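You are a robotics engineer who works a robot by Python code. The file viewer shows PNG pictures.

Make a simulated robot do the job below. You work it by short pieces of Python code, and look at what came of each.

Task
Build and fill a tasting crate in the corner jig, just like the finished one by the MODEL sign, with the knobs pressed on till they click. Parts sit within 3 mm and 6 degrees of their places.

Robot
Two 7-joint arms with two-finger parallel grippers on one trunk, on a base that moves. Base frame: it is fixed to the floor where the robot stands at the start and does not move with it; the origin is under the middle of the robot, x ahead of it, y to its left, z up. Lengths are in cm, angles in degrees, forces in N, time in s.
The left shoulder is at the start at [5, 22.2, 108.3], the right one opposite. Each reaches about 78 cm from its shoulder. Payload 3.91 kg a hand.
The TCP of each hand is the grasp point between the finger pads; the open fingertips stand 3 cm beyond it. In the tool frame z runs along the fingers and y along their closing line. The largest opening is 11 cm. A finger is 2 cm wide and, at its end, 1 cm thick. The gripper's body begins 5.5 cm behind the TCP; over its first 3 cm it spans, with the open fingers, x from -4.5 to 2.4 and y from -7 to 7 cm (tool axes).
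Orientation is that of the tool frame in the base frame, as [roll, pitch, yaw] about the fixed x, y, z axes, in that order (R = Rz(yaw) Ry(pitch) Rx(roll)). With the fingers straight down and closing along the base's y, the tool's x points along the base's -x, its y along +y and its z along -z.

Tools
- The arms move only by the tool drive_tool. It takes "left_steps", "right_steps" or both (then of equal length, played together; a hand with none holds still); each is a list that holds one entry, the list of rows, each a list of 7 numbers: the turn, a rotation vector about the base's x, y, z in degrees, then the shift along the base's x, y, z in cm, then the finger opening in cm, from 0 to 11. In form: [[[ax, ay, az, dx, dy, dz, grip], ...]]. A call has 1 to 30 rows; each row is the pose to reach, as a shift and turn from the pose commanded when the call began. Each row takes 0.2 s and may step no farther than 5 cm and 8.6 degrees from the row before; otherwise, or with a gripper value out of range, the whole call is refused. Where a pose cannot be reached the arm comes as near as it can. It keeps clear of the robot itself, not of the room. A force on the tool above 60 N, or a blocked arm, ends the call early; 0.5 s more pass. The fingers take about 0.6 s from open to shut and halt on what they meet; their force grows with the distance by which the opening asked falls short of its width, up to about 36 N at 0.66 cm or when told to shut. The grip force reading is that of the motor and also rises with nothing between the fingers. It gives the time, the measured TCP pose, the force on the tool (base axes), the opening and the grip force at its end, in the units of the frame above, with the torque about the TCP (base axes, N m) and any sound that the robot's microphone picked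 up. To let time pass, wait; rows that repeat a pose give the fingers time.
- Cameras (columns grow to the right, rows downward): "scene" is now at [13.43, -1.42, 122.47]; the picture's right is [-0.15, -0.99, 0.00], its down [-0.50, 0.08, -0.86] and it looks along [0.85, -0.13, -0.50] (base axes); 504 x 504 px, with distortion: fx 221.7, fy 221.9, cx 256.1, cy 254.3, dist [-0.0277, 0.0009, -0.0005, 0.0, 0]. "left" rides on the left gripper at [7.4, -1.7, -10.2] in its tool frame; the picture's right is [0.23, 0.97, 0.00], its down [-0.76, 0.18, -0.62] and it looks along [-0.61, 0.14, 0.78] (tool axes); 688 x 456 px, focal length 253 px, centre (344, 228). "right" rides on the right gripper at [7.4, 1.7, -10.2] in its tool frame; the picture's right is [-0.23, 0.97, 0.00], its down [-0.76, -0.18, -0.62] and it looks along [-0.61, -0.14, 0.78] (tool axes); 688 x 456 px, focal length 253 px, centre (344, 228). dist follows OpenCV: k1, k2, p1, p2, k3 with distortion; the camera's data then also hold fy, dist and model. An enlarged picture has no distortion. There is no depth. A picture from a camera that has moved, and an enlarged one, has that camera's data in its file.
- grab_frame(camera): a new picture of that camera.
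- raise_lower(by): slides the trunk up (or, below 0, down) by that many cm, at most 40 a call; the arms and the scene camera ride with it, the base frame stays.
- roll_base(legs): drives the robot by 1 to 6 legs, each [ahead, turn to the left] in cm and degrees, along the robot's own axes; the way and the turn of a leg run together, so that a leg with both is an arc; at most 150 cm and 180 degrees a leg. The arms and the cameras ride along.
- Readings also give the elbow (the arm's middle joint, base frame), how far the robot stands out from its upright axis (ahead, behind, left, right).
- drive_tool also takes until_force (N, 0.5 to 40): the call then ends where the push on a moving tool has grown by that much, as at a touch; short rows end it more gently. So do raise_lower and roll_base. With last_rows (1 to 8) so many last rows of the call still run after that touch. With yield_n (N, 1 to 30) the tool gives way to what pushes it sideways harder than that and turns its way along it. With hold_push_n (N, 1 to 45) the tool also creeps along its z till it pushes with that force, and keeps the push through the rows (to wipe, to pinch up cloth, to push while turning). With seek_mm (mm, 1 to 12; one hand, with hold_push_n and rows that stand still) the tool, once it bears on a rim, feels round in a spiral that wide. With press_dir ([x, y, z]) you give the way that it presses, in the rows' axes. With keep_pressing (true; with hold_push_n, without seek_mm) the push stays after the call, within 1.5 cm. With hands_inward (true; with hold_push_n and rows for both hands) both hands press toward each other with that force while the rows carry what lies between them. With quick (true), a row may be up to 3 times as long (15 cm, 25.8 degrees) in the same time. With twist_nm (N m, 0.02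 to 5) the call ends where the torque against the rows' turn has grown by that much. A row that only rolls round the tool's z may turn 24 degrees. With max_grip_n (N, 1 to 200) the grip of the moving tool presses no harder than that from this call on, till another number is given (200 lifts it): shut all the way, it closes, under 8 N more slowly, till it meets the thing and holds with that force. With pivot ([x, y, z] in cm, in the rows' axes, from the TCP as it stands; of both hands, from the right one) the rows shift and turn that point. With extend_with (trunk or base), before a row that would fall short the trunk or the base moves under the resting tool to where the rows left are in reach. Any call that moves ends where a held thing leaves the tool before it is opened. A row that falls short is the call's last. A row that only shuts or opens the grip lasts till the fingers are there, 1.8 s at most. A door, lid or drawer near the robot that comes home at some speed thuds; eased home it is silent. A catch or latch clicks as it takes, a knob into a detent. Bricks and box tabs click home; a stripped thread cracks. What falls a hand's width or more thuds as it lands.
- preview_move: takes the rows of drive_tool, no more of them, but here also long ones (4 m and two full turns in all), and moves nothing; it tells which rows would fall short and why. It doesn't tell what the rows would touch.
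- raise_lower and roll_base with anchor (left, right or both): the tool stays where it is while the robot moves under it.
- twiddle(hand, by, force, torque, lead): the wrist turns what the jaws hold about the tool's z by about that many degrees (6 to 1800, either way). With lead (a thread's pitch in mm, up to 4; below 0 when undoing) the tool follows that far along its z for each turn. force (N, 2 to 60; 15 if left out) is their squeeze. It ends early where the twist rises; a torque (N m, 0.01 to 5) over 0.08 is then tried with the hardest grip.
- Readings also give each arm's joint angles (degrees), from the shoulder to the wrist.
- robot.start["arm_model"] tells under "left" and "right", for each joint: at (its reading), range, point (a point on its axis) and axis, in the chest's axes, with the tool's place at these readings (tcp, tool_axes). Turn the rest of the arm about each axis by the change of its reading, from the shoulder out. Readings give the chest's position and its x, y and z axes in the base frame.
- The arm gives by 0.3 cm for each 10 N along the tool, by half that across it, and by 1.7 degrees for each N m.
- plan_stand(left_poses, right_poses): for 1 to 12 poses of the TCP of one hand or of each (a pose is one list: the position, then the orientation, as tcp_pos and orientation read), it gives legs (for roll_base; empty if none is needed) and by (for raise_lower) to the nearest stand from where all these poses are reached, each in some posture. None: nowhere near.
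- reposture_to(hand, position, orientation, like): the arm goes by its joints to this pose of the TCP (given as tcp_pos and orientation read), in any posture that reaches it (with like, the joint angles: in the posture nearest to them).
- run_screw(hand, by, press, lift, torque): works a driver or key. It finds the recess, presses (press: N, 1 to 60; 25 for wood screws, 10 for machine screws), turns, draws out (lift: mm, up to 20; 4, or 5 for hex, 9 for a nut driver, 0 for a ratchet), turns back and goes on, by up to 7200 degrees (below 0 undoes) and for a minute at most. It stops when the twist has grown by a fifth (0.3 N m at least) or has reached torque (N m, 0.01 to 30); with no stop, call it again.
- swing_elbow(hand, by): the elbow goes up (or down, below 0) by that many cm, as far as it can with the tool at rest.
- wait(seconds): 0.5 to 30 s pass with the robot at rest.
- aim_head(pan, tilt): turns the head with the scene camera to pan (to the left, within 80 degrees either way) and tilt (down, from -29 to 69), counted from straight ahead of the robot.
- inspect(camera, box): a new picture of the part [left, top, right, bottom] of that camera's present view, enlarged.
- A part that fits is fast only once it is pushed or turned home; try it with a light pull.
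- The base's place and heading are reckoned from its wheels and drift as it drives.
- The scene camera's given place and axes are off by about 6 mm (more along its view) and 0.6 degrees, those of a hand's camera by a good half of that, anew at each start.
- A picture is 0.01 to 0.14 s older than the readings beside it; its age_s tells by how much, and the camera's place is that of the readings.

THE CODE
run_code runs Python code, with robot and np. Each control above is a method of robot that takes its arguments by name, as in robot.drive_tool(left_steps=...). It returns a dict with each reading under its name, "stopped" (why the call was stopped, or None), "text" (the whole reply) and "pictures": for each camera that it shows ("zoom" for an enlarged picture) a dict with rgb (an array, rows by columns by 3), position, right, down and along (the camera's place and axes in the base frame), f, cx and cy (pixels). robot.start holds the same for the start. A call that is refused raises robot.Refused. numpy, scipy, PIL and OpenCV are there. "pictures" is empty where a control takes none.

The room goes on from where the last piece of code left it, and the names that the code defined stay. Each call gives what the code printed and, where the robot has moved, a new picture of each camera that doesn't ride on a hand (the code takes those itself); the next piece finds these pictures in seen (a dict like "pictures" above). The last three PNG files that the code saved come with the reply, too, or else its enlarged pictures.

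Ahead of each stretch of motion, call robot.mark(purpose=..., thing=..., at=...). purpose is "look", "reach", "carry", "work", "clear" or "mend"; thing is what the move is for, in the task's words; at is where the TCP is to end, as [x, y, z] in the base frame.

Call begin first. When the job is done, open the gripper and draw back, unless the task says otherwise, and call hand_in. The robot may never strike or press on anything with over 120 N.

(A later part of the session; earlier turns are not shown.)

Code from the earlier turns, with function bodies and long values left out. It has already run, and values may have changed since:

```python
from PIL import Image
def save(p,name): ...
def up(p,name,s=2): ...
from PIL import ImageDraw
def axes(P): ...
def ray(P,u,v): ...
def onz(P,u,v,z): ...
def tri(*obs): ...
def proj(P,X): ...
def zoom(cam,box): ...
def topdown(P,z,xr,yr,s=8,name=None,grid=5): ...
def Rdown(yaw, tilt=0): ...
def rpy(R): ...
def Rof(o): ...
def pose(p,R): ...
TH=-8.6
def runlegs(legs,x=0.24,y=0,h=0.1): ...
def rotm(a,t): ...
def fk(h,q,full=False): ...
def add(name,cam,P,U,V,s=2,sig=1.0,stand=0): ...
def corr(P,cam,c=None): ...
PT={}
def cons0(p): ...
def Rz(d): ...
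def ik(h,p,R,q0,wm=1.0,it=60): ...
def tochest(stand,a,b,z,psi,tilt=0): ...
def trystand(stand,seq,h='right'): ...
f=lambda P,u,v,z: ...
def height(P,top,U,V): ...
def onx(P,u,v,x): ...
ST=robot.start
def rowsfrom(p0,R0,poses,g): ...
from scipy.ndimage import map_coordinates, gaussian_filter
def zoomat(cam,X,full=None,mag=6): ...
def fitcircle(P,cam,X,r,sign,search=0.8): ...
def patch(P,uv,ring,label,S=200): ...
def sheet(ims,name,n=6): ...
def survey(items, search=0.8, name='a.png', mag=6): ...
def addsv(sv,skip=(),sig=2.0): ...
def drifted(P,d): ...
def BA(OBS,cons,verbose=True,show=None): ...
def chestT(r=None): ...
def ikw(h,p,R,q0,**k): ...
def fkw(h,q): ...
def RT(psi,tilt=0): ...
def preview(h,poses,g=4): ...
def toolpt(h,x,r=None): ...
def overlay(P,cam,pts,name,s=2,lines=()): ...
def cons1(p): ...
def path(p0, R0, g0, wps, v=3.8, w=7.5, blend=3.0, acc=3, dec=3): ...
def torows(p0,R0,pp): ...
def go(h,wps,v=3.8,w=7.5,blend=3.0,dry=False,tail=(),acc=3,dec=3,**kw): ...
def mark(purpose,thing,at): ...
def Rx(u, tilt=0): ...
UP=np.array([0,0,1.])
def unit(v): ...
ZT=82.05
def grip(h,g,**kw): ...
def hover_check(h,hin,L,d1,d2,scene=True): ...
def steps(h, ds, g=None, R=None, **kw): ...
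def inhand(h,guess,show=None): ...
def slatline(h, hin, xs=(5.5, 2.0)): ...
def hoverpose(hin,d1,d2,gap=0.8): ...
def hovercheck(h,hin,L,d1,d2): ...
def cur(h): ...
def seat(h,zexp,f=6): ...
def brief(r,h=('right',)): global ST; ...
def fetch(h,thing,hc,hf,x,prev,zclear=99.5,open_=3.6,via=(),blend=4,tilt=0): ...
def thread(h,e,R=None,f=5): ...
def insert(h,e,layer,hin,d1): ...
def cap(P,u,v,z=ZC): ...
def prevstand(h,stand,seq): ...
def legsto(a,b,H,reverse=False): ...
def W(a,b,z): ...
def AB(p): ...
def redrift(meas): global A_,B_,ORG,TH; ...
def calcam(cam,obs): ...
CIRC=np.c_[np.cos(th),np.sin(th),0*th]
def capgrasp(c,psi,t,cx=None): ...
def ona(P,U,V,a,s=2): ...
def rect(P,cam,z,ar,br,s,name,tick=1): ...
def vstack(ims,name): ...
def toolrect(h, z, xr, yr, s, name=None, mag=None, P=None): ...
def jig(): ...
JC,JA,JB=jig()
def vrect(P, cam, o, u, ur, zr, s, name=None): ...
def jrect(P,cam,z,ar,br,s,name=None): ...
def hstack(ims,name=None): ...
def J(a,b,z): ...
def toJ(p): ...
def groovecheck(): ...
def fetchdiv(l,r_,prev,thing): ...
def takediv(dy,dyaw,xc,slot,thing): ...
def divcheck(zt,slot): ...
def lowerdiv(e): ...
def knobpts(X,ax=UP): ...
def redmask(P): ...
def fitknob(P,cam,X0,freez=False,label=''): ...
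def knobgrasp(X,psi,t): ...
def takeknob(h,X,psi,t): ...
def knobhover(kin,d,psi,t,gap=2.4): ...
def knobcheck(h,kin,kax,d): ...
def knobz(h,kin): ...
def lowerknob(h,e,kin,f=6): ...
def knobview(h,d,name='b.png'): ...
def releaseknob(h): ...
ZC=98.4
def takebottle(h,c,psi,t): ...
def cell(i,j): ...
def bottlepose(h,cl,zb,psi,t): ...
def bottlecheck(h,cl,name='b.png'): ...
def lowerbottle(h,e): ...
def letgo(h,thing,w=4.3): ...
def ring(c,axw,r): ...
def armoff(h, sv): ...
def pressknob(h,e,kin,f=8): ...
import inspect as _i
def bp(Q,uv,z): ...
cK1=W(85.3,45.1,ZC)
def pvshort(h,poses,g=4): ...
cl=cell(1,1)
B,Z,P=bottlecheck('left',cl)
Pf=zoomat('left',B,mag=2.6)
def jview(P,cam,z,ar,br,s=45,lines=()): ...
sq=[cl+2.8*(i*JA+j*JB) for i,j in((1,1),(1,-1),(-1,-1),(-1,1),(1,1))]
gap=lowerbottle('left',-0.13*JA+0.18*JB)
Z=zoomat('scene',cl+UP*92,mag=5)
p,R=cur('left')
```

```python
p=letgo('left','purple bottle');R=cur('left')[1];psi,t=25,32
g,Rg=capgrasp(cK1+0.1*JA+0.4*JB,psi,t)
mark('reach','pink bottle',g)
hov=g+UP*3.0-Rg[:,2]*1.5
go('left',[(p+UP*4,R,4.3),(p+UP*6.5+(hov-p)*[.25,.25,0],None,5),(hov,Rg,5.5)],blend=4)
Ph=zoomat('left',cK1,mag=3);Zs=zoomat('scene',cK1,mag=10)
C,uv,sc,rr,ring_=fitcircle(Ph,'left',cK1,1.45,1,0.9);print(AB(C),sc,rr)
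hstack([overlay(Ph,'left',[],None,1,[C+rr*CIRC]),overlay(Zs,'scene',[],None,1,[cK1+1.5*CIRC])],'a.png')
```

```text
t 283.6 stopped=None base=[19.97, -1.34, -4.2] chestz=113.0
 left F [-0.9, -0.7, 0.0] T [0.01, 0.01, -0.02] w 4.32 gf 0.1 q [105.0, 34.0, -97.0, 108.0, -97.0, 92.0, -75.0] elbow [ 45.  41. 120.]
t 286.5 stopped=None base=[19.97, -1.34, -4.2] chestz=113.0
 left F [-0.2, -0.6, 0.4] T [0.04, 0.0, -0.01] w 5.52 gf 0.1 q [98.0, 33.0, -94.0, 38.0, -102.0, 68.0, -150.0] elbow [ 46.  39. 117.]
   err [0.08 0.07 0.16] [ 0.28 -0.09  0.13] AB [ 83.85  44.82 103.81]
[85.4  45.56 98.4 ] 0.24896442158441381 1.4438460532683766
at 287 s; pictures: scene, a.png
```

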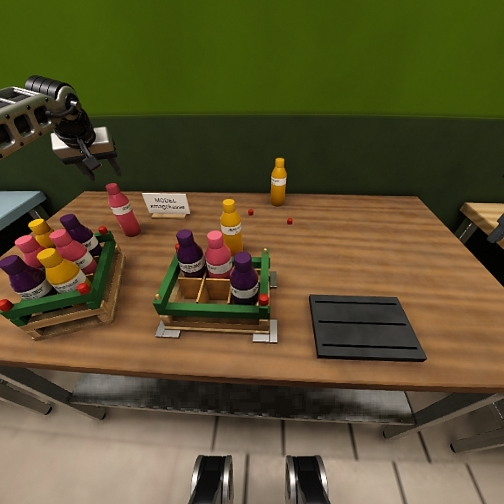

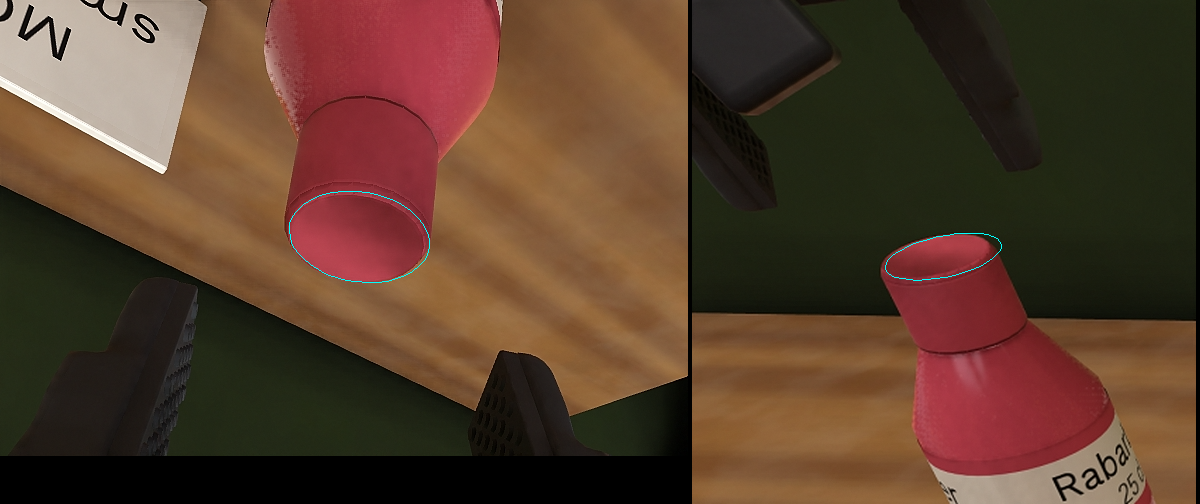

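```python
c=C.copy();cl=cell(-1,0)
p=takebottle('left',c,psi,t)
hp,Rh=bottlepose('left',cl+0.07*JA+0.17*JB,91.1,psi,t)
mark('carry','pink bottle',hp-UP*8)
u=unit((hp-p)*[1,1,0])
top=p[2]+19.6
w1=p+UP*5;w2=p+u*9;w2[2]=top-1;w2b=p+u*20;w2b[2]=top;w3=hp.copy();w3[2]=top
go('left',[(w1,None,None),(w2,None,None),(w2b,None,None),(w3,Rh,None),(hp,Rh,None)],v=3.6,blend=2.6,dec=5)
B,Z,P=bottlecheck('left',cl)
```

```text
t 288.0 stopped=None base=[19.97, -1.34, -4.2] chestz=113.0
 left F [0.2, -0.1, 1.1] T [0.0, 0.01, 0.0] w 5.52 gf 0.1 q [94.0, 32.0, -93.0, 34.0, -101.0, 63.0, -152.0] elbow [ 47.  39. 114.]
   err [-0.03  0.03 -0.15] [-0.06  0.09 -0.25] AB [84.48 45.17 99.22]
t 288.9 stopped=None base=[19.97, -1.34, -4.2] chestz=113.0
 left F [0.4, 0.2, 0.4] T [0.0, -0.01, 0.0] w 2.92 gf 36.6 q [94.0, 32.0, -94.0, 34.0, -101.0, 63.0, -152.0] elbow [ 47.  39. 114.]
(array([-0.41,  0.  ,  1.26]), array([-0.53,  0.  , -0.85]))
t 293.6 stopped=None base=[19.97, -1.34, -4.2] chestz=112.8
 left F [-0.6, 1.2, -2.7] T [0.0, -0.01, 0.0] w 2.92 gf 36.1 q [125.0, 24.0, -100.0, 120.0, -89.0, 93.0, -66.0] elbow [ 43.  35. 128.]
   err [0.01 0.02 0.  ] [0.14 0.11 0.28] AB [ 55.77  11.52 108.3 ]
bottom [-2.93  0.3  91.1 ] cell [-2.97  0.07  0.  ] axis [ 0. -0.  1.]
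at 294 s; pictures: scene, b.png
```

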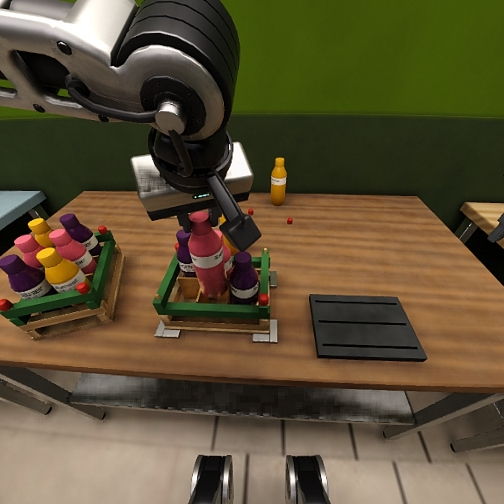

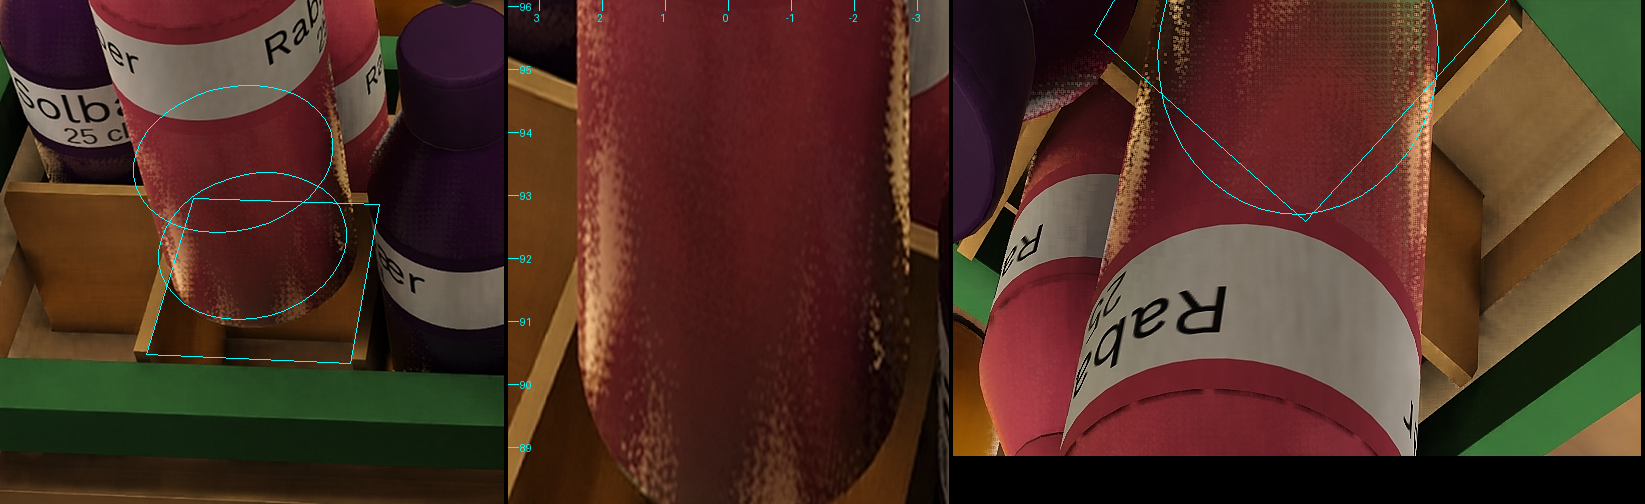

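```python
Pf=zoomat('left',B,mag=2.4);Zs=zoomat('scene',B,mag=7)
sq=[cl+2.8*(i*JA+j*JB) for i,j in((1,1),(1,-1),(-1,-1),(-1,1),(1,1))]
hstack([jview(Pf,'left',90.05,(-9,2),(-4,5),45,[sq]),jview(Pf,'left',B[2]+.3,(-9,2),(-4,5),45,[B+2.6*CIRC]),jview(Zs,'scene',90.05,(-9,2),(-4,5),45,[sq]),jview(Zs,'scene',B[2]+.1,(-9,2),(-4,5),45,[B+2.6*CIRC])],'a.png')
```

```text
at 294 s; pictures: a.png
```

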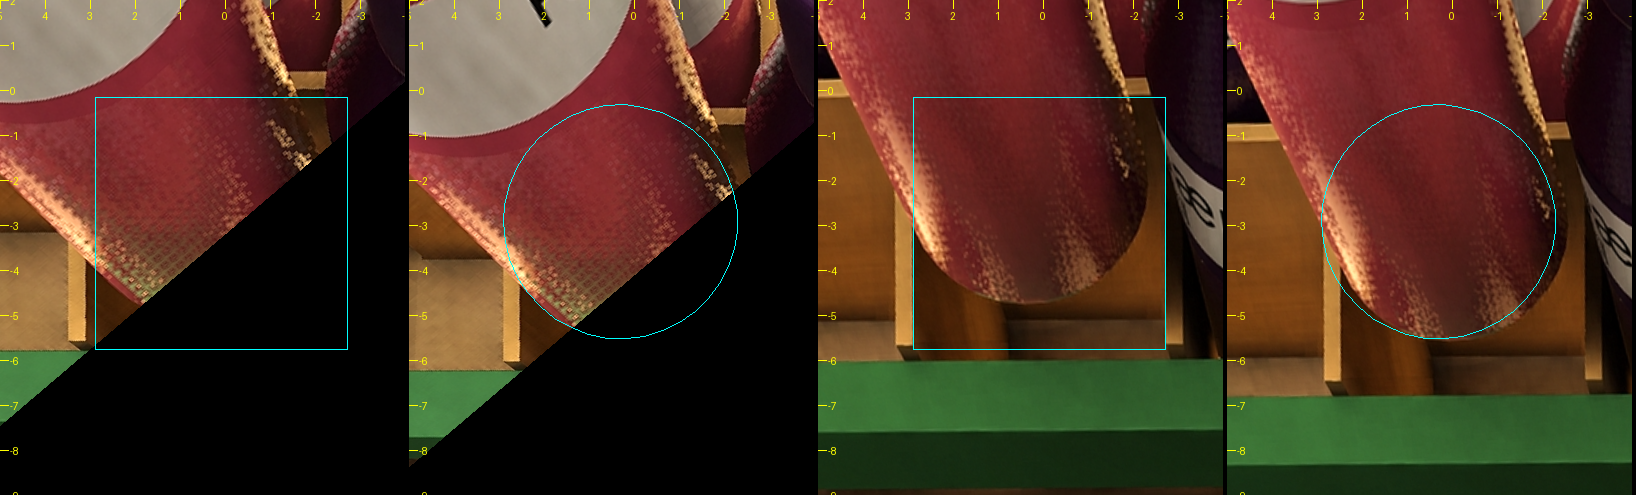

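```python
gap=lowerbottle('left',0.06*JA+0.04*JB);print(gap)
Z=zoomat('scene',cl+UP*92,mag=4);Image.fromarray(Z['rgb']).save('a.png')
```

```text
t 297.7 stopped=stopped in row 11 (left hand): the force on the tool changed by as much as was asked; the commanded pose now lies on the row's line, as far along as the tool got base=[19.97, -1.34, -4.2] chestz=112.7
 left F [-0.7, 0.6, -2.1] T [0.01, 0.07, -0.01] w 2.92 gf 35.7 q [117.0, 23.0, -108.0, 124.0, -100.0, 88.0, -57.0] elbow [ 46.  34. 125.]
   err [-0.05  0.    0.4 ] AB [ 55.77  11.56 100.4 ]
bottom [-2.91  0.33 83.2 ]
0.10344746745556677
at 298 s; pictures: scene, a.png
```

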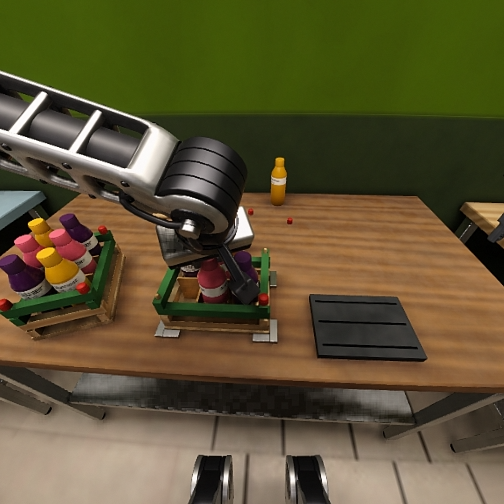

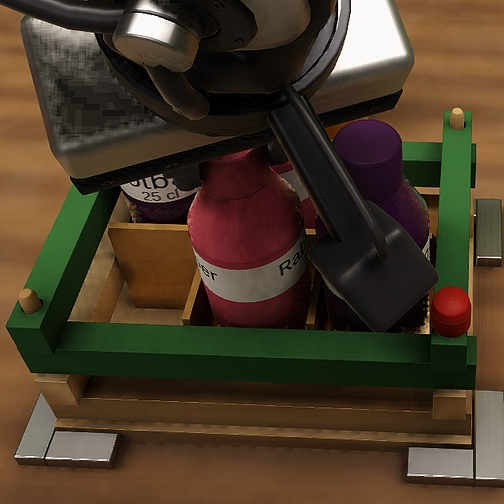

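```python
p,R=cur('left');cY1=W(76.85,11.1,ZC)
for psi,t in [(25,15),(35,15),(35,10),(35,0)]:
    g,Rg=capgrasp(cY1,psi,t);g2,R2=capgrasp(cell(-1,1)+UP*99.45,psi,t)
    print(psi,t,pvshort('left',[(p+UP*5,R),(g+UP*5,Rg),(g,Rg),(g+UP*19.5,Rg),(g2+UP*18.5,R2),(g2+UP*9,R2),(g2,R2)]))
x,y,h=ST['robot x, y, heading'];b0=np.array([x,y,0.])
def virt(H,pos,Rm):
    Q=Rz(h-(H+TH));return b0+Q@(pos-b0),Q@Rm
k1=W(97,8,ZT);k2=W(92,-5.5,ZT);cY2=W(105.3,-2.1,ZC)
def pvv(H,poses):
    p0,R0=cur('right');return pvshort('right',[virt(H,*q) for q in poses])
for H in (50,60):
    for t in (0,10,15):
        g,Rg=knobgrasp(k2,-20,t);print(H,'k2',t,pvv(H,[(g+UP*10,Rg),(g,Rg)])[:130])
    for t in (10,15,20):
        g,Rg=knobgrasp(k1,0,t);print(H,'k1',t,pvv(H,[(g+UP*10,Rg),(g,Rg)])[:130])
    for t in (25,30,35):
        g,Rg=capgrasp(cY2,0,t);print(H,'Y2',t,pvv(H,[(g+UP*4,Rg),(g,Rg)])[:130])
```

```text
25 15 OK
35 15 left hand would fall short: row 4 (row 4: the arm is stretched; short by 1.1 cm and 0.0 degrees; another posture of the arm reaches the last pose; with extend_with the robot looks for a place from which the rows are in reach)
35 10 left hand would fall short: row 4 (row 4: the arm is stretched; short by 4.3 cm and 0.0 degrees; another posture of the arm reaches the last pose; with extend_with the robot looks for a place from which the rows are in reach)
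35 0 left hand would fall short: row 4 (row 4: the arm is stretched; short by 11.9 cm and 0.0 degrees; another posture of the arm reaches the last pose; with extend_with the robot looks for a place from which the rows are in reach)
50 k2 0 OK
50 k2 10 OK
50 k2 15 OK
50 k1 10 right hand would fall short: row 2 (row 2: the arm is stretched; short by 1.2 cm and 0.0 degrees; the last pose is in reach with t
50 k1 15 OK
50 k1 20 OK
50 Y2 25 right hand would fall short: row 1, 2 (row 1: the arm is stretched; short by 1.7 cm and 1.0 degrees; no clear posture reaches the 
50 Y2 30 OK
50 Y2 35 OK
60 k2 0 OK
60 k2 10 OK
60 k2 15 OK
60 k1 10 OK
60 k1 15 OK
60 k1 20 OK
60 Y2 25 OK
60 Y2 30 OK
60 Y2 35 OK
at 298 s; pictures: scene
```

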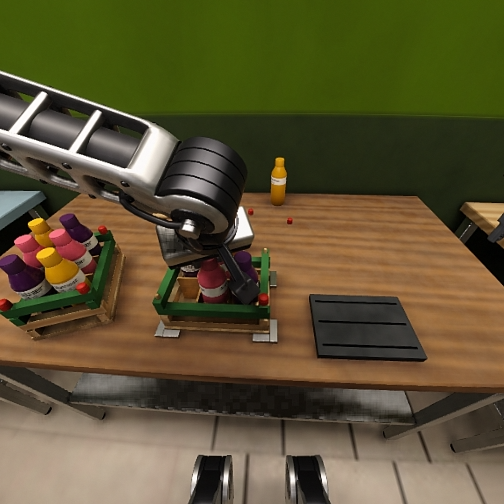

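```python
import re
def sh(s): return 'OK' if s=='OK' else re.sub(r'.*?\(row \d+: ','',s)[:70]
H=55
for ps in (-20,-45,-90,-135):
    gk,Rk=knobgrasp(k2,-20,0);g,Rg=knobgrasp(PT['FRtop'],ps,0);g=g+UP*(91.9-ZT)
    print('FR',ps,sh(pvv(H,[(gk+UP*10,Rk),(g+UP*10,Rg),(g,Rg)])))
for ps in (0,-20,-45,-70,45):
    gk,Rk=knobgrasp(k1,0,12);g,Rg=knobgrasp(PT['NLtop'],ps,12);g=g+UP*(91.9-ZT)
    print('NL',ps,sh(pvv(H,[(gk+UP*10,Rk),(g+UP*10,Rg),(g,Rg)])))
for cc in ((1,-1),(-1,1)):
  for ps in (20,0,-20,-45,-70,-90,-135):
    gk,Rk=capgrasp(cY2,0,28);g,Rg=capgrasp(cell(*cc)+UP*99.45,ps,28)
    print('Y2',cc,ps,sh(pvv(H,[(gk+UP*4,Rk),(g+UP*13,Rg),(g,Rg)])))
```

```text
FR -20 OK
FR -45 OK
FR -90 OK
FR -135 OK
NL 0 OK
NL -20 OK
NL -45 OK
NL -70 OK
NL 45 OK
Y2 (1, -1) 20 joint 4 at its end (1 is at the shoulder); short by 8.2 cm and 0.0 deg
Y2 (1, -1) 0 joint 4 at its end (1 is at the shoulder); short by 5.4 cm and 0.0 deg
Y2 (1, -1) -20 OK
Y2 (1, -1) -45 OK
Y2 (1, -1) -70 OK
Y2 (1, -1) -90 OK
Y2 (1, -1) -135 joint 3, 6 at its end (1 is at the shoulder); short by 14.5 cm and 46.
Y2 (-1, 1) 20 OK
Y2 (-1, 1) 0 OK
Y2 (-1, 1) -20 OK
Y2 (-1, 1) -45 OK
Y2 (-1, 1) -70 OK
Y2 (-1, 1) -90 OK
Y2 (-1, 1) -135 OK
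at 298 s; pictures: scene
```

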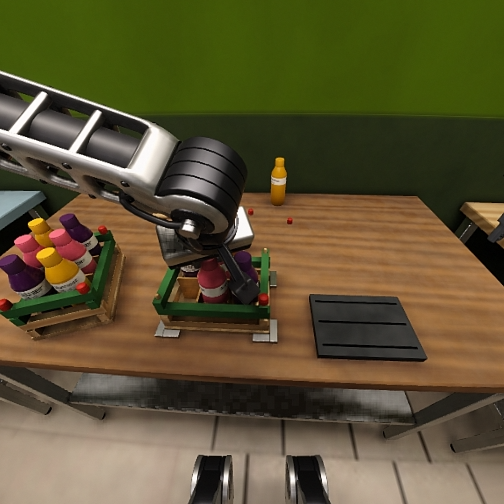

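```python
p=letgo('left','pink bottle');R=cur('left')[1];psi,t=25,18
g,Rg=capgrasp(cY1+0.15*JA+0.25*JB,psi,t)
mark('reach','yellow bottle',g)
hov=g+UP*4.2-Rg[:,2]*0.8
w1=p+UP*5.0-R[:,2]*0.5;w2=(p+hov)/2;w2[2]=106.5
go('left',[(w1,R,4.3),(w2,None,5),(hov,Rg,5.5)],blend=2.5)
Ph=zoomat('left',cY1,mag=3);Zs=zoomat('scene',cY1,mag=10)
C,uv,sc,rr,ring_=fitcircle(Ph,'left',cY1,1.45,1,0.9);print(AB(C),sc,rr)
hstack([overlay(Ph,'left',[],None,1,[C+rr*CIRC]),overlay(Zs,'scene',[],None,1,[cY1+1.5*CIRC])],'a.png')
```

```text
t 298.5 stopped=None base=[19.97, -1.34, -4.2] chestz=112.8
 left F [0.8, -0.7, -0.3] T [0.01, -0.02, 0.02] w 4.31 gf 0.1 q [117.0, 23.0, -108.0, 124.0, -100.0, 88.0, -57.0] elbow [ 46.  34. 125.]
t 300.8 stopped=None base=[19.97, -1.34, -4.2] chestz=112.8
 left F [-0.3, -0.6, -0.1] T [0.01, -0.01, 0.06] w 5.73 gf 0.1 q [107.0, 9.0, -101.0, 58.0, -88.0, 85.0, -109.0] elbow [ 50.  28. 121.]
   err [ 0.1  -0.03  0.05] [-0.37 -0.4  -0.  ] AB [ 76.41  11.   104.47]
[76.97 11.26 98.4 ] 0.31577104157124675 1.39
at 301 s; pictures: scene, a.png
```

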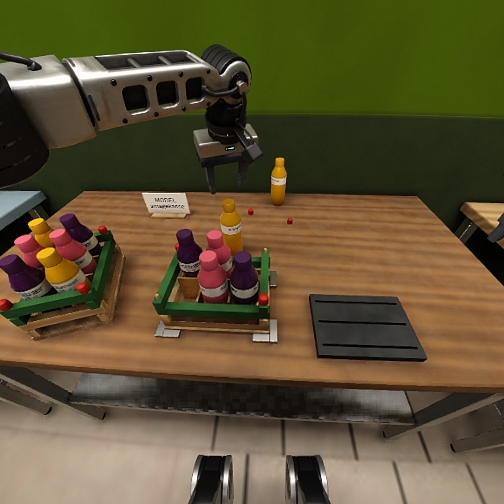

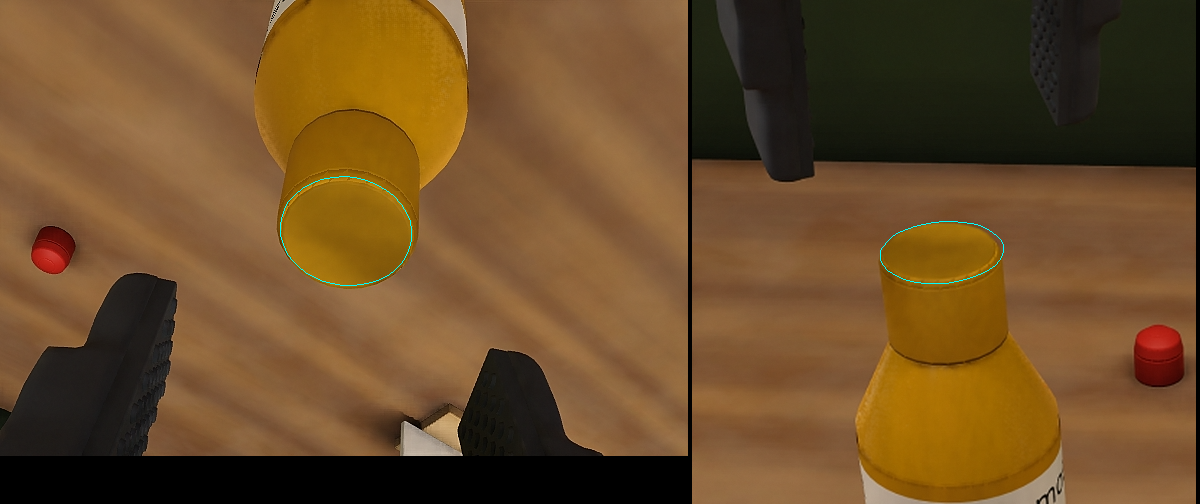

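```python
c=C.copy();cl=cell(-1,1)
p=takebottle('left',c,psi,t)
hp,Rh=bottlepose('left',cl+0.07*JA+0.19*JB,92.8,psi,t)
mark('carry','yellow bottle',hp-UP*9.7)
u=unit((hp-p)*[1,1,0])
top=p[2]+19.4
w1=p+UP*8;w2=p+u*4.5;w2[2]=top;w3=hp+u*0.2;w3[2]=top
go('left',[(w1,None,None),(w2,None,None),(w3,Rh,None),(hp,Rh,None)],v=3.4,blend=2.6,dec=5)
B,Z,P=bottlecheck('left',cl)
Pf=zoomat('left',B,mag=2.4);Zs=zoomat('scene',B,mag=6)
sq=[cl+2.8*(i*JA+j*JB) for i,j in((1,1),(1,-1),(-1,-1),(-1,1),(1,1))]
ar,br=(-9,2),(2,11.5)
hstack([jview(Pf,'left',91.9,ar,br,42,[sq]),jview(Pf,'left',B[2]+.3,ar,br,42,[B+2.6*CIRC]),jview(Zs,'scene',90.05,ar,br,42,[sq]),jview(Zs,'scene',B[2]+.1,ar,br,42,[B+2.6*CIRC])],'a.png')
```

```text
t 302.1 stopped=None base=[19.97, -1.34, -4.2] chestz=112.8
 left F [0.8, -0.3, 0.8] T [0.01, 0.01, -0.02] w 5.42 gf 0.1 q [102.0, 9.0, -103.0, 60.0, -91.0, 81.0, -107.0] elbow [ 50.  28. 119.]
   err [-0.01  0.13 -0.04] [0.14 0.15 0.03] AB [76.47 11.17 99.42]
t 302.9 stopped=None base=[19.97, -1.34, -4.2] chestz=112.8
 left F [-0.6, -0.1, -0.5] T [-0.08, -0.04, 0.02] w 2.91 gf 36.3 q [102.0, 9.0, -103.0, 60.0, -91.0, 81.0, -107.0] elbow [ 50.  28. 119.]
(array([-0.14,  0.  ,  1.14]), array([-0.31,  0.  , -0.95]))
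t 306.8 stopped=None base=[19.97, -1.34, -4.2] chestz=112.8
 left F [0.0, 0.0, -3.4] T [0.01, 0.01, -0.01] w 2.91 gf 35.5 q [122.0, 39.0, -96.0, 115.0, -79.0, 95.0, -84.0] elbow [ 41.  42. 126.]
   err [ 0.12 -0.02 -0.04] [ 0.06  0.15 -0.06] AB [ 56.39  17.76 110.15]
bottom [-2.82  6.27 92.76] cell [-2.97  6.07  0.  ] axis [0. 0. 1.]
at 307 s; pictures: scene, b.png, a.png
```

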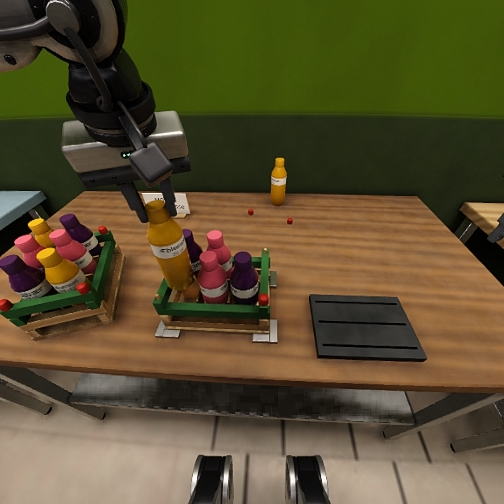

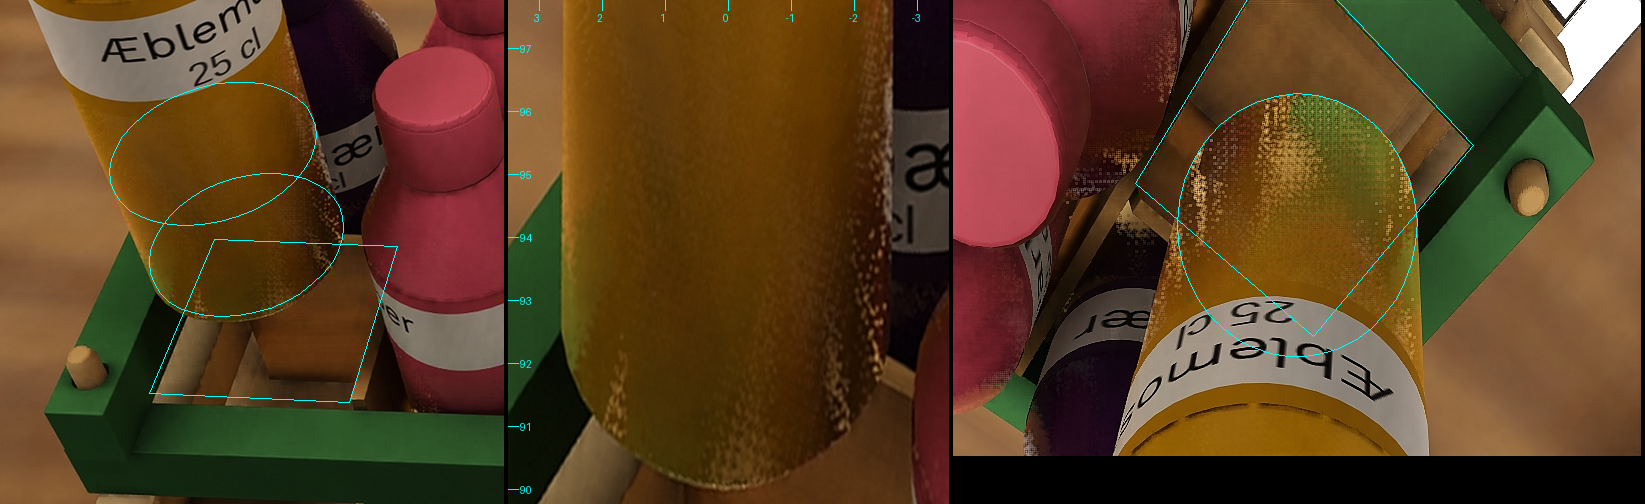

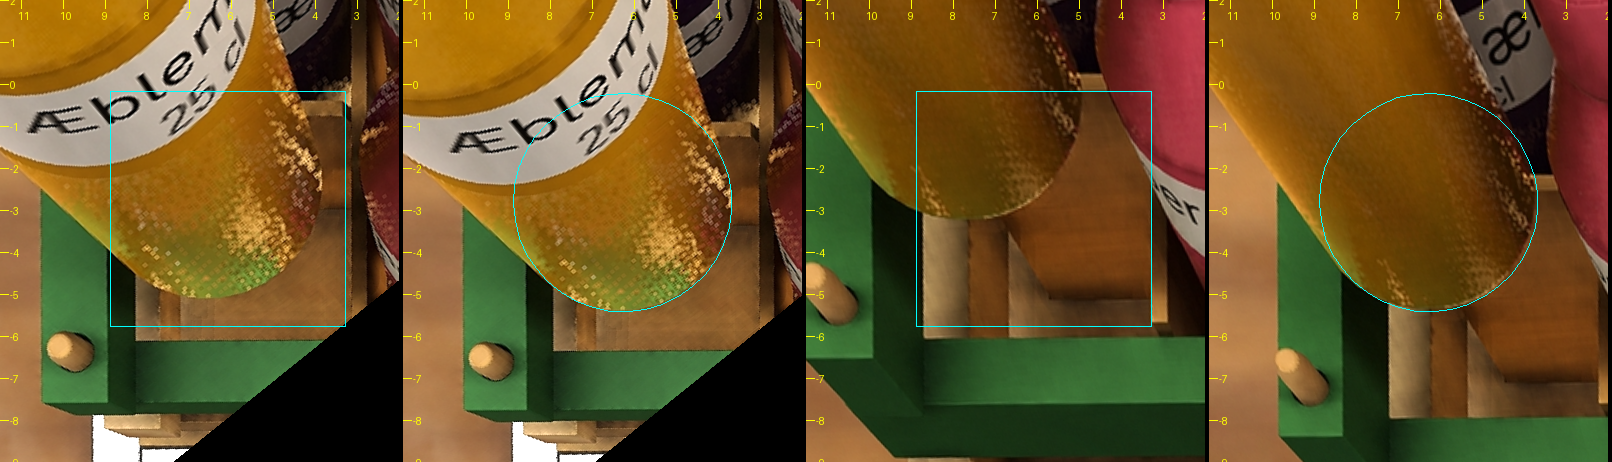

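```python
gap=lowerbottle('left',-0.08*JA-0.15*JB);print(gap)
Z=zoomat('scene',cl+UP*92,mag=4);Image.fromarray(Z['rgb']).save('a.png')
print(ST['stands out'],ST['robot x, y, heading'],TH)
```

```text
t 311.5 stopped=stopped in row 11 (left hand): the force on the tool changed by as much as was asked; the commanded pose now lies on the row's line, as far along as the tool got base=[19.97, -1.34, -4.2] chestz=112.7
 left F [-1.0, -0.7, -1.9] T [0.0, 0.01, 0.01] w 2.91 gf 35.3 q [113.0, 40.0, -103.0, 122.0, -91.0, 86.0, -77.0] elbow [ 42.  43. 122.]
   err [-0.07  0.01  0.5 ] AB [ 56.24  17.61 100.69]
bottom [-2.97  6.14 83.3 ]
0.20241973535779323
[42.8, 29.3, 46.2, 57.0] [19.97, -1.34, -4.2] -6.934349335842007
at 312 s; pictures: scene, a.png
```

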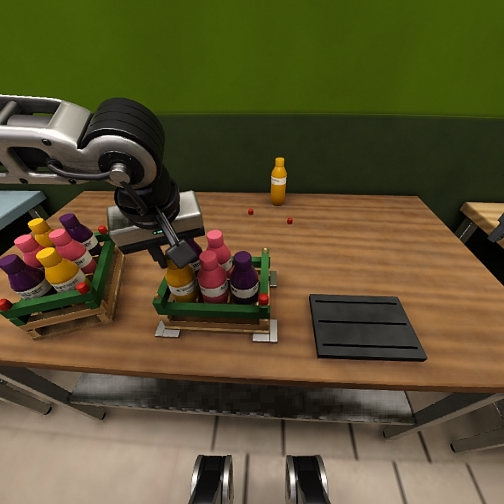

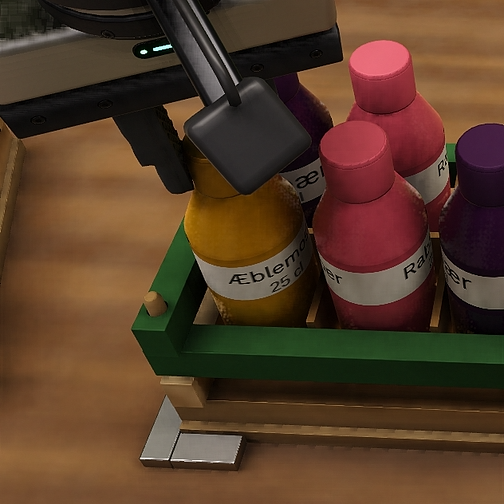

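```python
p=letgo('left','yellow bottle');R=cur('left')[1]
tgt=W(50,24,109);mark('clear','yellow bottle',tgt)
go('left',[(p+UP*5.5-R[:,2]*.5,R,None),(tgt,R,None)],blend=3)
full=robot.grab_frame(camera='scene')['pictures']['scene']
ims=[]
for n,X0 in (('k1',k1),('k2',k2),('kNR',PT['NRtop']-UP*1.05)):
    Zk=zoomat('scene',X0+UP*.8,full,mag=12);X,im=fitknob(Zk,'scene',X0);PT[n]=X;ims.append(im);print(n,AB(X))
hstack(ims,'a.png')
cY2=W(105.3,-2.1,ZC)
sv=survey([('scene',n,PT[n]) for n in ('NLtop','FRtop')],0.5,'c.png',mag=10)
Zs=zoomat('scene',cY2-UP*8,full,mag=7);overlay(Zs,'scene',[],'b.png',1,[cY2+1.5*CIRC,cY2-UP*16.1+2.6*CIRC]);
```

```text
t 312.1 stopped=None base=[19.97, -1.34, -4.2] chestz=112.7
 left F [-0.5, -0.7, 0.3] T [-0.01, 0.04, 0.01] w 4.3 gf 0.1 q [113.0, 40.0, -103.0, 122.0, -91.0, 86.0, -77.0] elbow [ 42.  43. 122.]
t 313.7 stopped=None base=[19.97, -1.34, -4.2] chestz=112.9
 left F [0.4, -0.1, -0.7] T [-0.03, -0.02, -0.02] w 4.3 gf 0.0 q [125.0, 56.0, -95.0, 132.0, -77.0, 97.0, -84.0] elbow [ 34.  48. 123.]
   err [-0.17 -0.01 -0.29] [-0.13  0.11  0.13] AB [ 49.83  23.97 108.71]
knob scene [97.25  7.57 82.05] edge bias px -0.8 rms 0.3
k1 [97.25  7.57 82.05]
knob scene [92.11 -5.86 82.05] edge bias px -0.9 rms 0.3
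k2 [92.11 -5.86 82.05]
knob scene [53.07  2.11 91.89] edge bias px -1.0 rms 0.4
kNR [53.07  2.11 91.89]
scene NLtop at [57.83 13.99 92.94] d [-0.05 -0.  ] r 0.28 sc 0.54
scene FRtop at [68.56 -6.71 92.95] d [0.06 0.02] r 0.27 sc 0.58
at 314 s; pictures: scene, a.png, c.png, b.png
```

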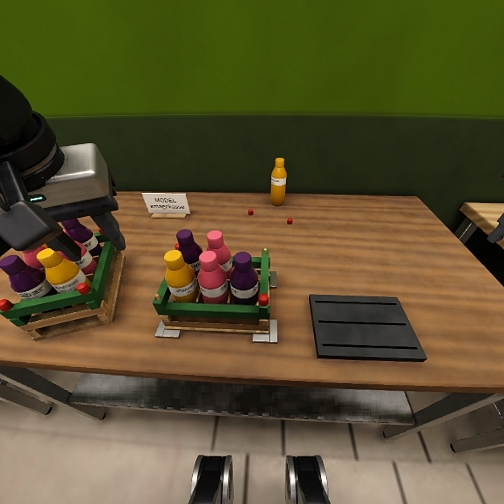

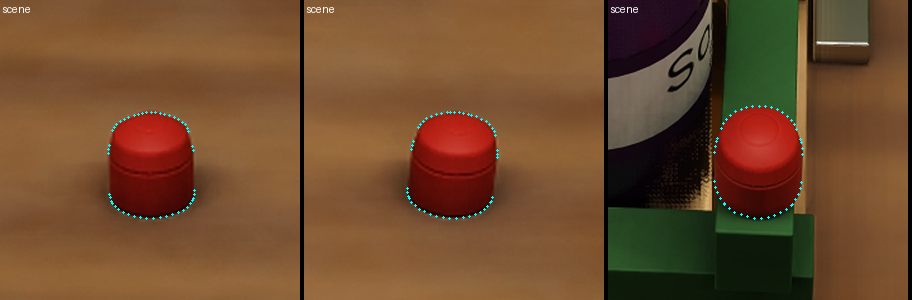

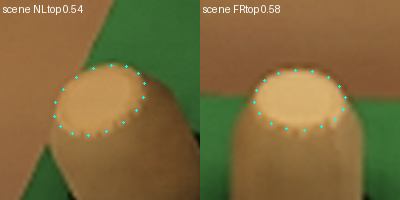

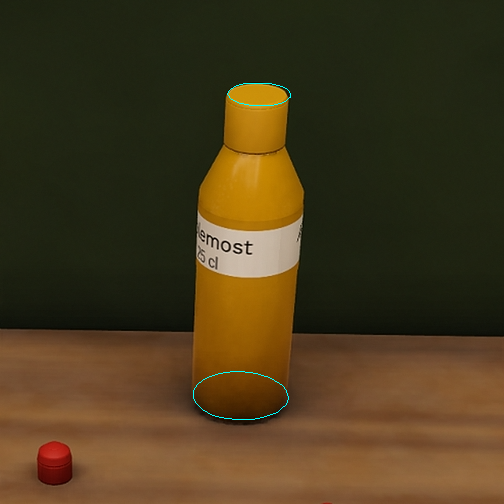

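```python
PT['cY2']=W(105.0,-2.0,ZC)
for n in ('NLtop','FRtop'): PT[n]=sv[('scene',n)][2]
mark('reach','knob',PT['k2']+UP*3)
r=robot.roll_base(legs=[[0,54]]);brief(r,('left','right'))
r=robot.aim_head(pan=-56,tilt=42);brief(r,('right',))
print(ST['robot x, y, heading'],AB(cur('right')[0]))
```

```text
t 316.6 stopped=None base=[19.77, -1.32, 49.7] chestz=112.9
 left F [-0.2, 0.1, 0.4] T [0.0, -0.03, 0.0] w 4.3 gf 0.1 q [125.0, 56.0, -95.0, 132.0, -77.0, 97.0, -84.0] elbow [-11.  43. 123.]
 right F [0.1, -1.1, -0.1] T [0.0, 0.01, 0.02] w 3.59 gf 0.0 q [127.0, 76.0, -103.0, 114.0, -72.0, 107.0, -73.0] elbow [ 66. -16. 118.]
t 318.2 stopped=None base=[19.77, -1.32, 49.7] chestz=112.9
 right F [-0.5, -0.3, 0.3] T [0.02, 0.01, 0.0] w 3.59 gf 0.0 q [127.0, 76.0, -103.0, 114.0, -72.0, 107.0, -73.0] elbow [ 66. -16. 118.]
[19.77, -1.32, 49.7] [ 65.35  11.42 108.12]
at 318 s; pictures: scene
```

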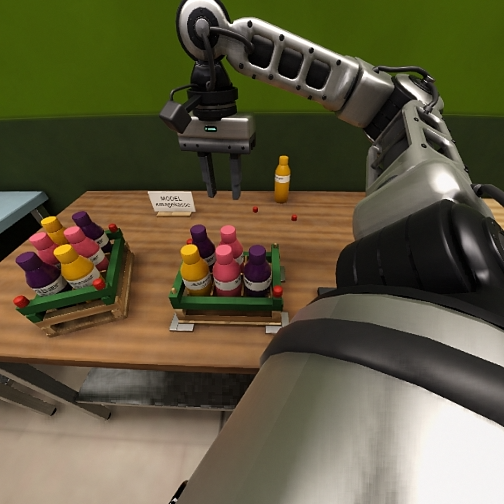

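```python
full=robot.grab_frame(camera='scene')['pictures']['scene'];print(AB(full['position']))
ims=[];meas={}
for n in ('k1','k2','kNR'):
    Zk=zoomat('scene',PT[n]+UP*.8,full,mag=10);X,im=fitknob(Zk,'scene',PT[n]);meas[n]=X;ims.append(im);print(n,X-PT[n])
hstack(ims,'a.png')
redrift(meas);JC,JA,JB=jig()
sv=survey([('scene',n,PT[n]) for n in ('NLtop','FRtop')]+[('right',n,PT[n]) for n in ('NLtop','FRtop')],0.6,'c.png',mag=6)
Zs=zoomat('scene',J(0,0,92),full,mag=3.5);overlay(Zs,'scene',[PT[n] for n in ('NLtop','FRtop','NRtop','FLtop')],'b.png',2);
```

```text
[ 27.95   4.9  125.2 ]
knob scene [97.36  6.5  82.05] edge bias px -0.8 rms 0.3
k1 [-0.03 -1.08  0.  ]
knob scene [92.01 -6.88 82.05] edge bias px -0.7 rms 0.3
k2 [-0.22 -1.    0.  ]
knob scene [53.08  1.6  91.89] edge bias px -0.9 rms 0.3
kNR [-0.05 -0.5   0.  ]
drift [-0.75  0.03  0.23] res {'k1': [-0.02, -0.01], 'k2': [0.01, 0.0], 'kNR': [0.01, 0.0]}
base AB [17.08  1.55  0.  ] H 57.38774642437385
scene NLtop at [58.04 13.47 92.94] d [0.   0.02] r 0.28 sc 0.57
scene FRtop at [68.48 -7.37 92.95] d [-0.02  0.01] r 0.28 sc 0.46
right NLtop out of view
right FRtop at [68.57 -7.37 92.95] d [0.07 0.01] r 0.28 sc 0.67
at 318 s; pictures: a.png, c.png, b.png
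```

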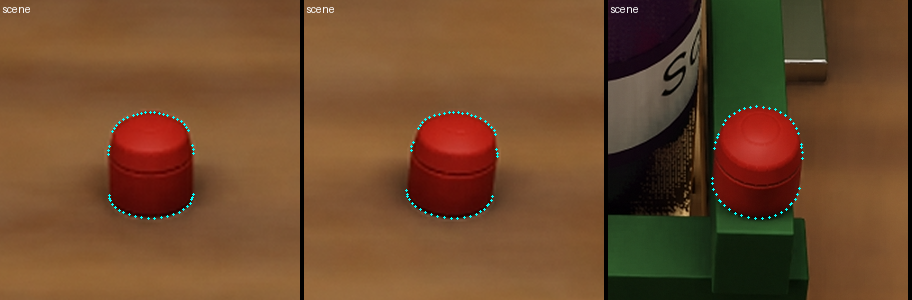

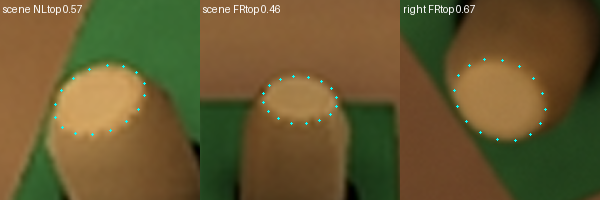

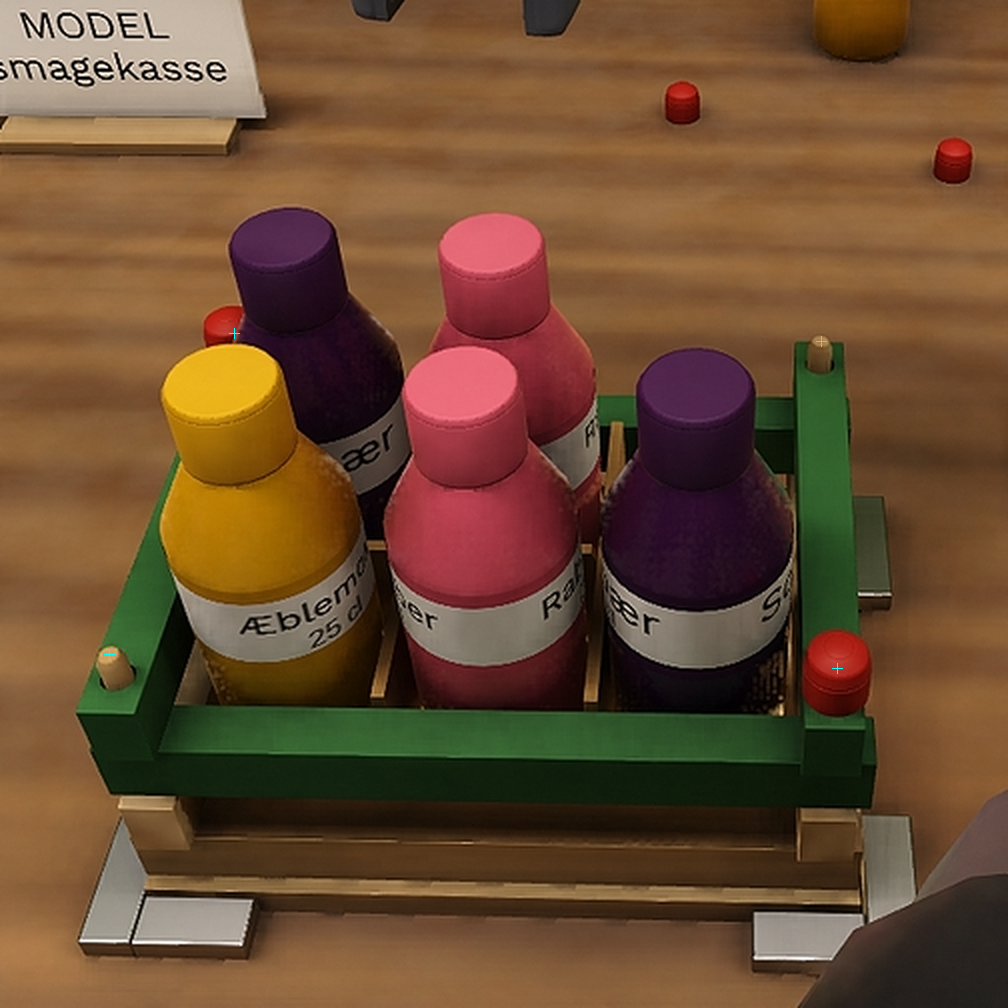

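```python
psi,t=-30,0;X=PT['k2']
g,Rg=knobgrasp(X,psi,t);mark('reach','knob',g)
p,R=cur('right');hov=g+UP*3
w1=p+(hov-p)*[.5,.5,0]-UP*3;w2=hov+UP*4
go('right',[(w1,None,None),(w2,Rg,3.6),(hov,Rg,3.6)],blend=6)
Zh=zoomat('right',X+UP*.8,mag=5);Xh,im=fitknob(Zh,'right',X);print(Xh-X);im.save('a.png')
```

```text
t 321.2 stopped=None base=[19.77, -1.32, 49.7] chestz=112.9
 right F [0.0, 0.5, 0.2] T [0.0, 0.01, 0.0] w 3.59 gf 0.1 q [106.0, 83.0, -123.0, 55.0, -79.0, 77.0, -122.0] elbow [ 66. -17. 114.]
   err [-0.05 -0.02  0.15] [-0.23 -0.17  0.31] AB [92.06 -5.89 88.58]
knob right [92.38 -5.92 82.05] edge bias px -1.3 rms 0.3
[ 0.26 -0.1   0.  ]
at 321 s; pictures: scene, a.png
```

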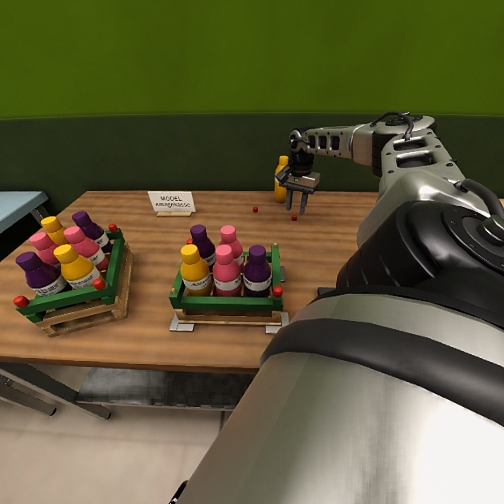

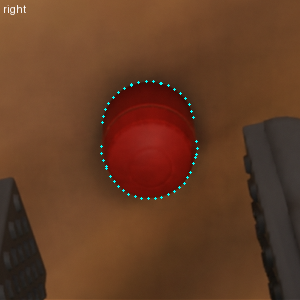

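```python
kin,kax=takeknob('right',Xh,psi,t)
d=PT['FRtop'];psi2=-55
hp,Rh=knobhover(kin,d,psi2,0,gap=2.7)
p,R=cur('right');mark('carry','knob',hp-UP*3.7)
w1=p+UP*4;w2=p+(hp-p)*[.45,.45,0];w2[2]=hp[2]+2.5;w3=hp+UP*2
go('right',[(w1,None,None),(w2,None,None),(w3,Rh,None),(hp,Rh,None)],blend=3)
e=knobcheck('right',kin,kax,d)
```

```text
t 322.3 stopped=None base=[19.77, -1.32, 49.7] chestz=112.9
 right F [0.0, 0.5, 0.7] T [-0.01, -0.01, -0.01] w 3.59 gf 0.0 q [98.0, 79.0, -124.0, 50.0, -71.0, 72.0, -125.0] elbow [ 67. -16. 113.]
   err [ 0.04  0.12 -0.25] [ 0.31  0.42 -0.26] AB [92.41 -5.8  85.18]
knob right [92.21 -5.65 82.05] edge bias px -2.4 rms 0.4
knob base in tool before grip [0.22 0.03 3.14]
t 322.9 stopped=None base=[19.77, -1.32, 49.7] chestz=112.9
 right F [0.7, 0.1, -0.3] T [-0.03, 0.0, 0.0] w 1.66 gf 35.3 q [98.0, 79.0, -124.0, 50.0, -71.0, 72.0, -125.0] elbow [ 67. -16. 113.]
t 325.7 stopped=None base=[19.77, -1.32, 49.7] chestz=112.8
 right F [0.1, -0.9, -0.7] T [0.0, 0.01, 0.02] w 1.66 gf 36.1 q [123.0, 103.0, -107.0, 128.0, -86.0, 107.0, -41.0] elbow [ 61. -25. 110.]
   err [-0.16 -0.13  0.16] [-0.34 -0.18  0.01] AB [66.16  1.72 98.94]
dowel by hand cam [ 6.71 -9.52 92.95] model [ 6.63 -9.59 92.95] sc 0.70 knob [ 6.5  -9.76 95.8 ] axis [-0.01  0.01  1.  ] e [ 0.25  0.21 -0.  ]
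at 326 s; pictures: scene, a.png, b.png
```

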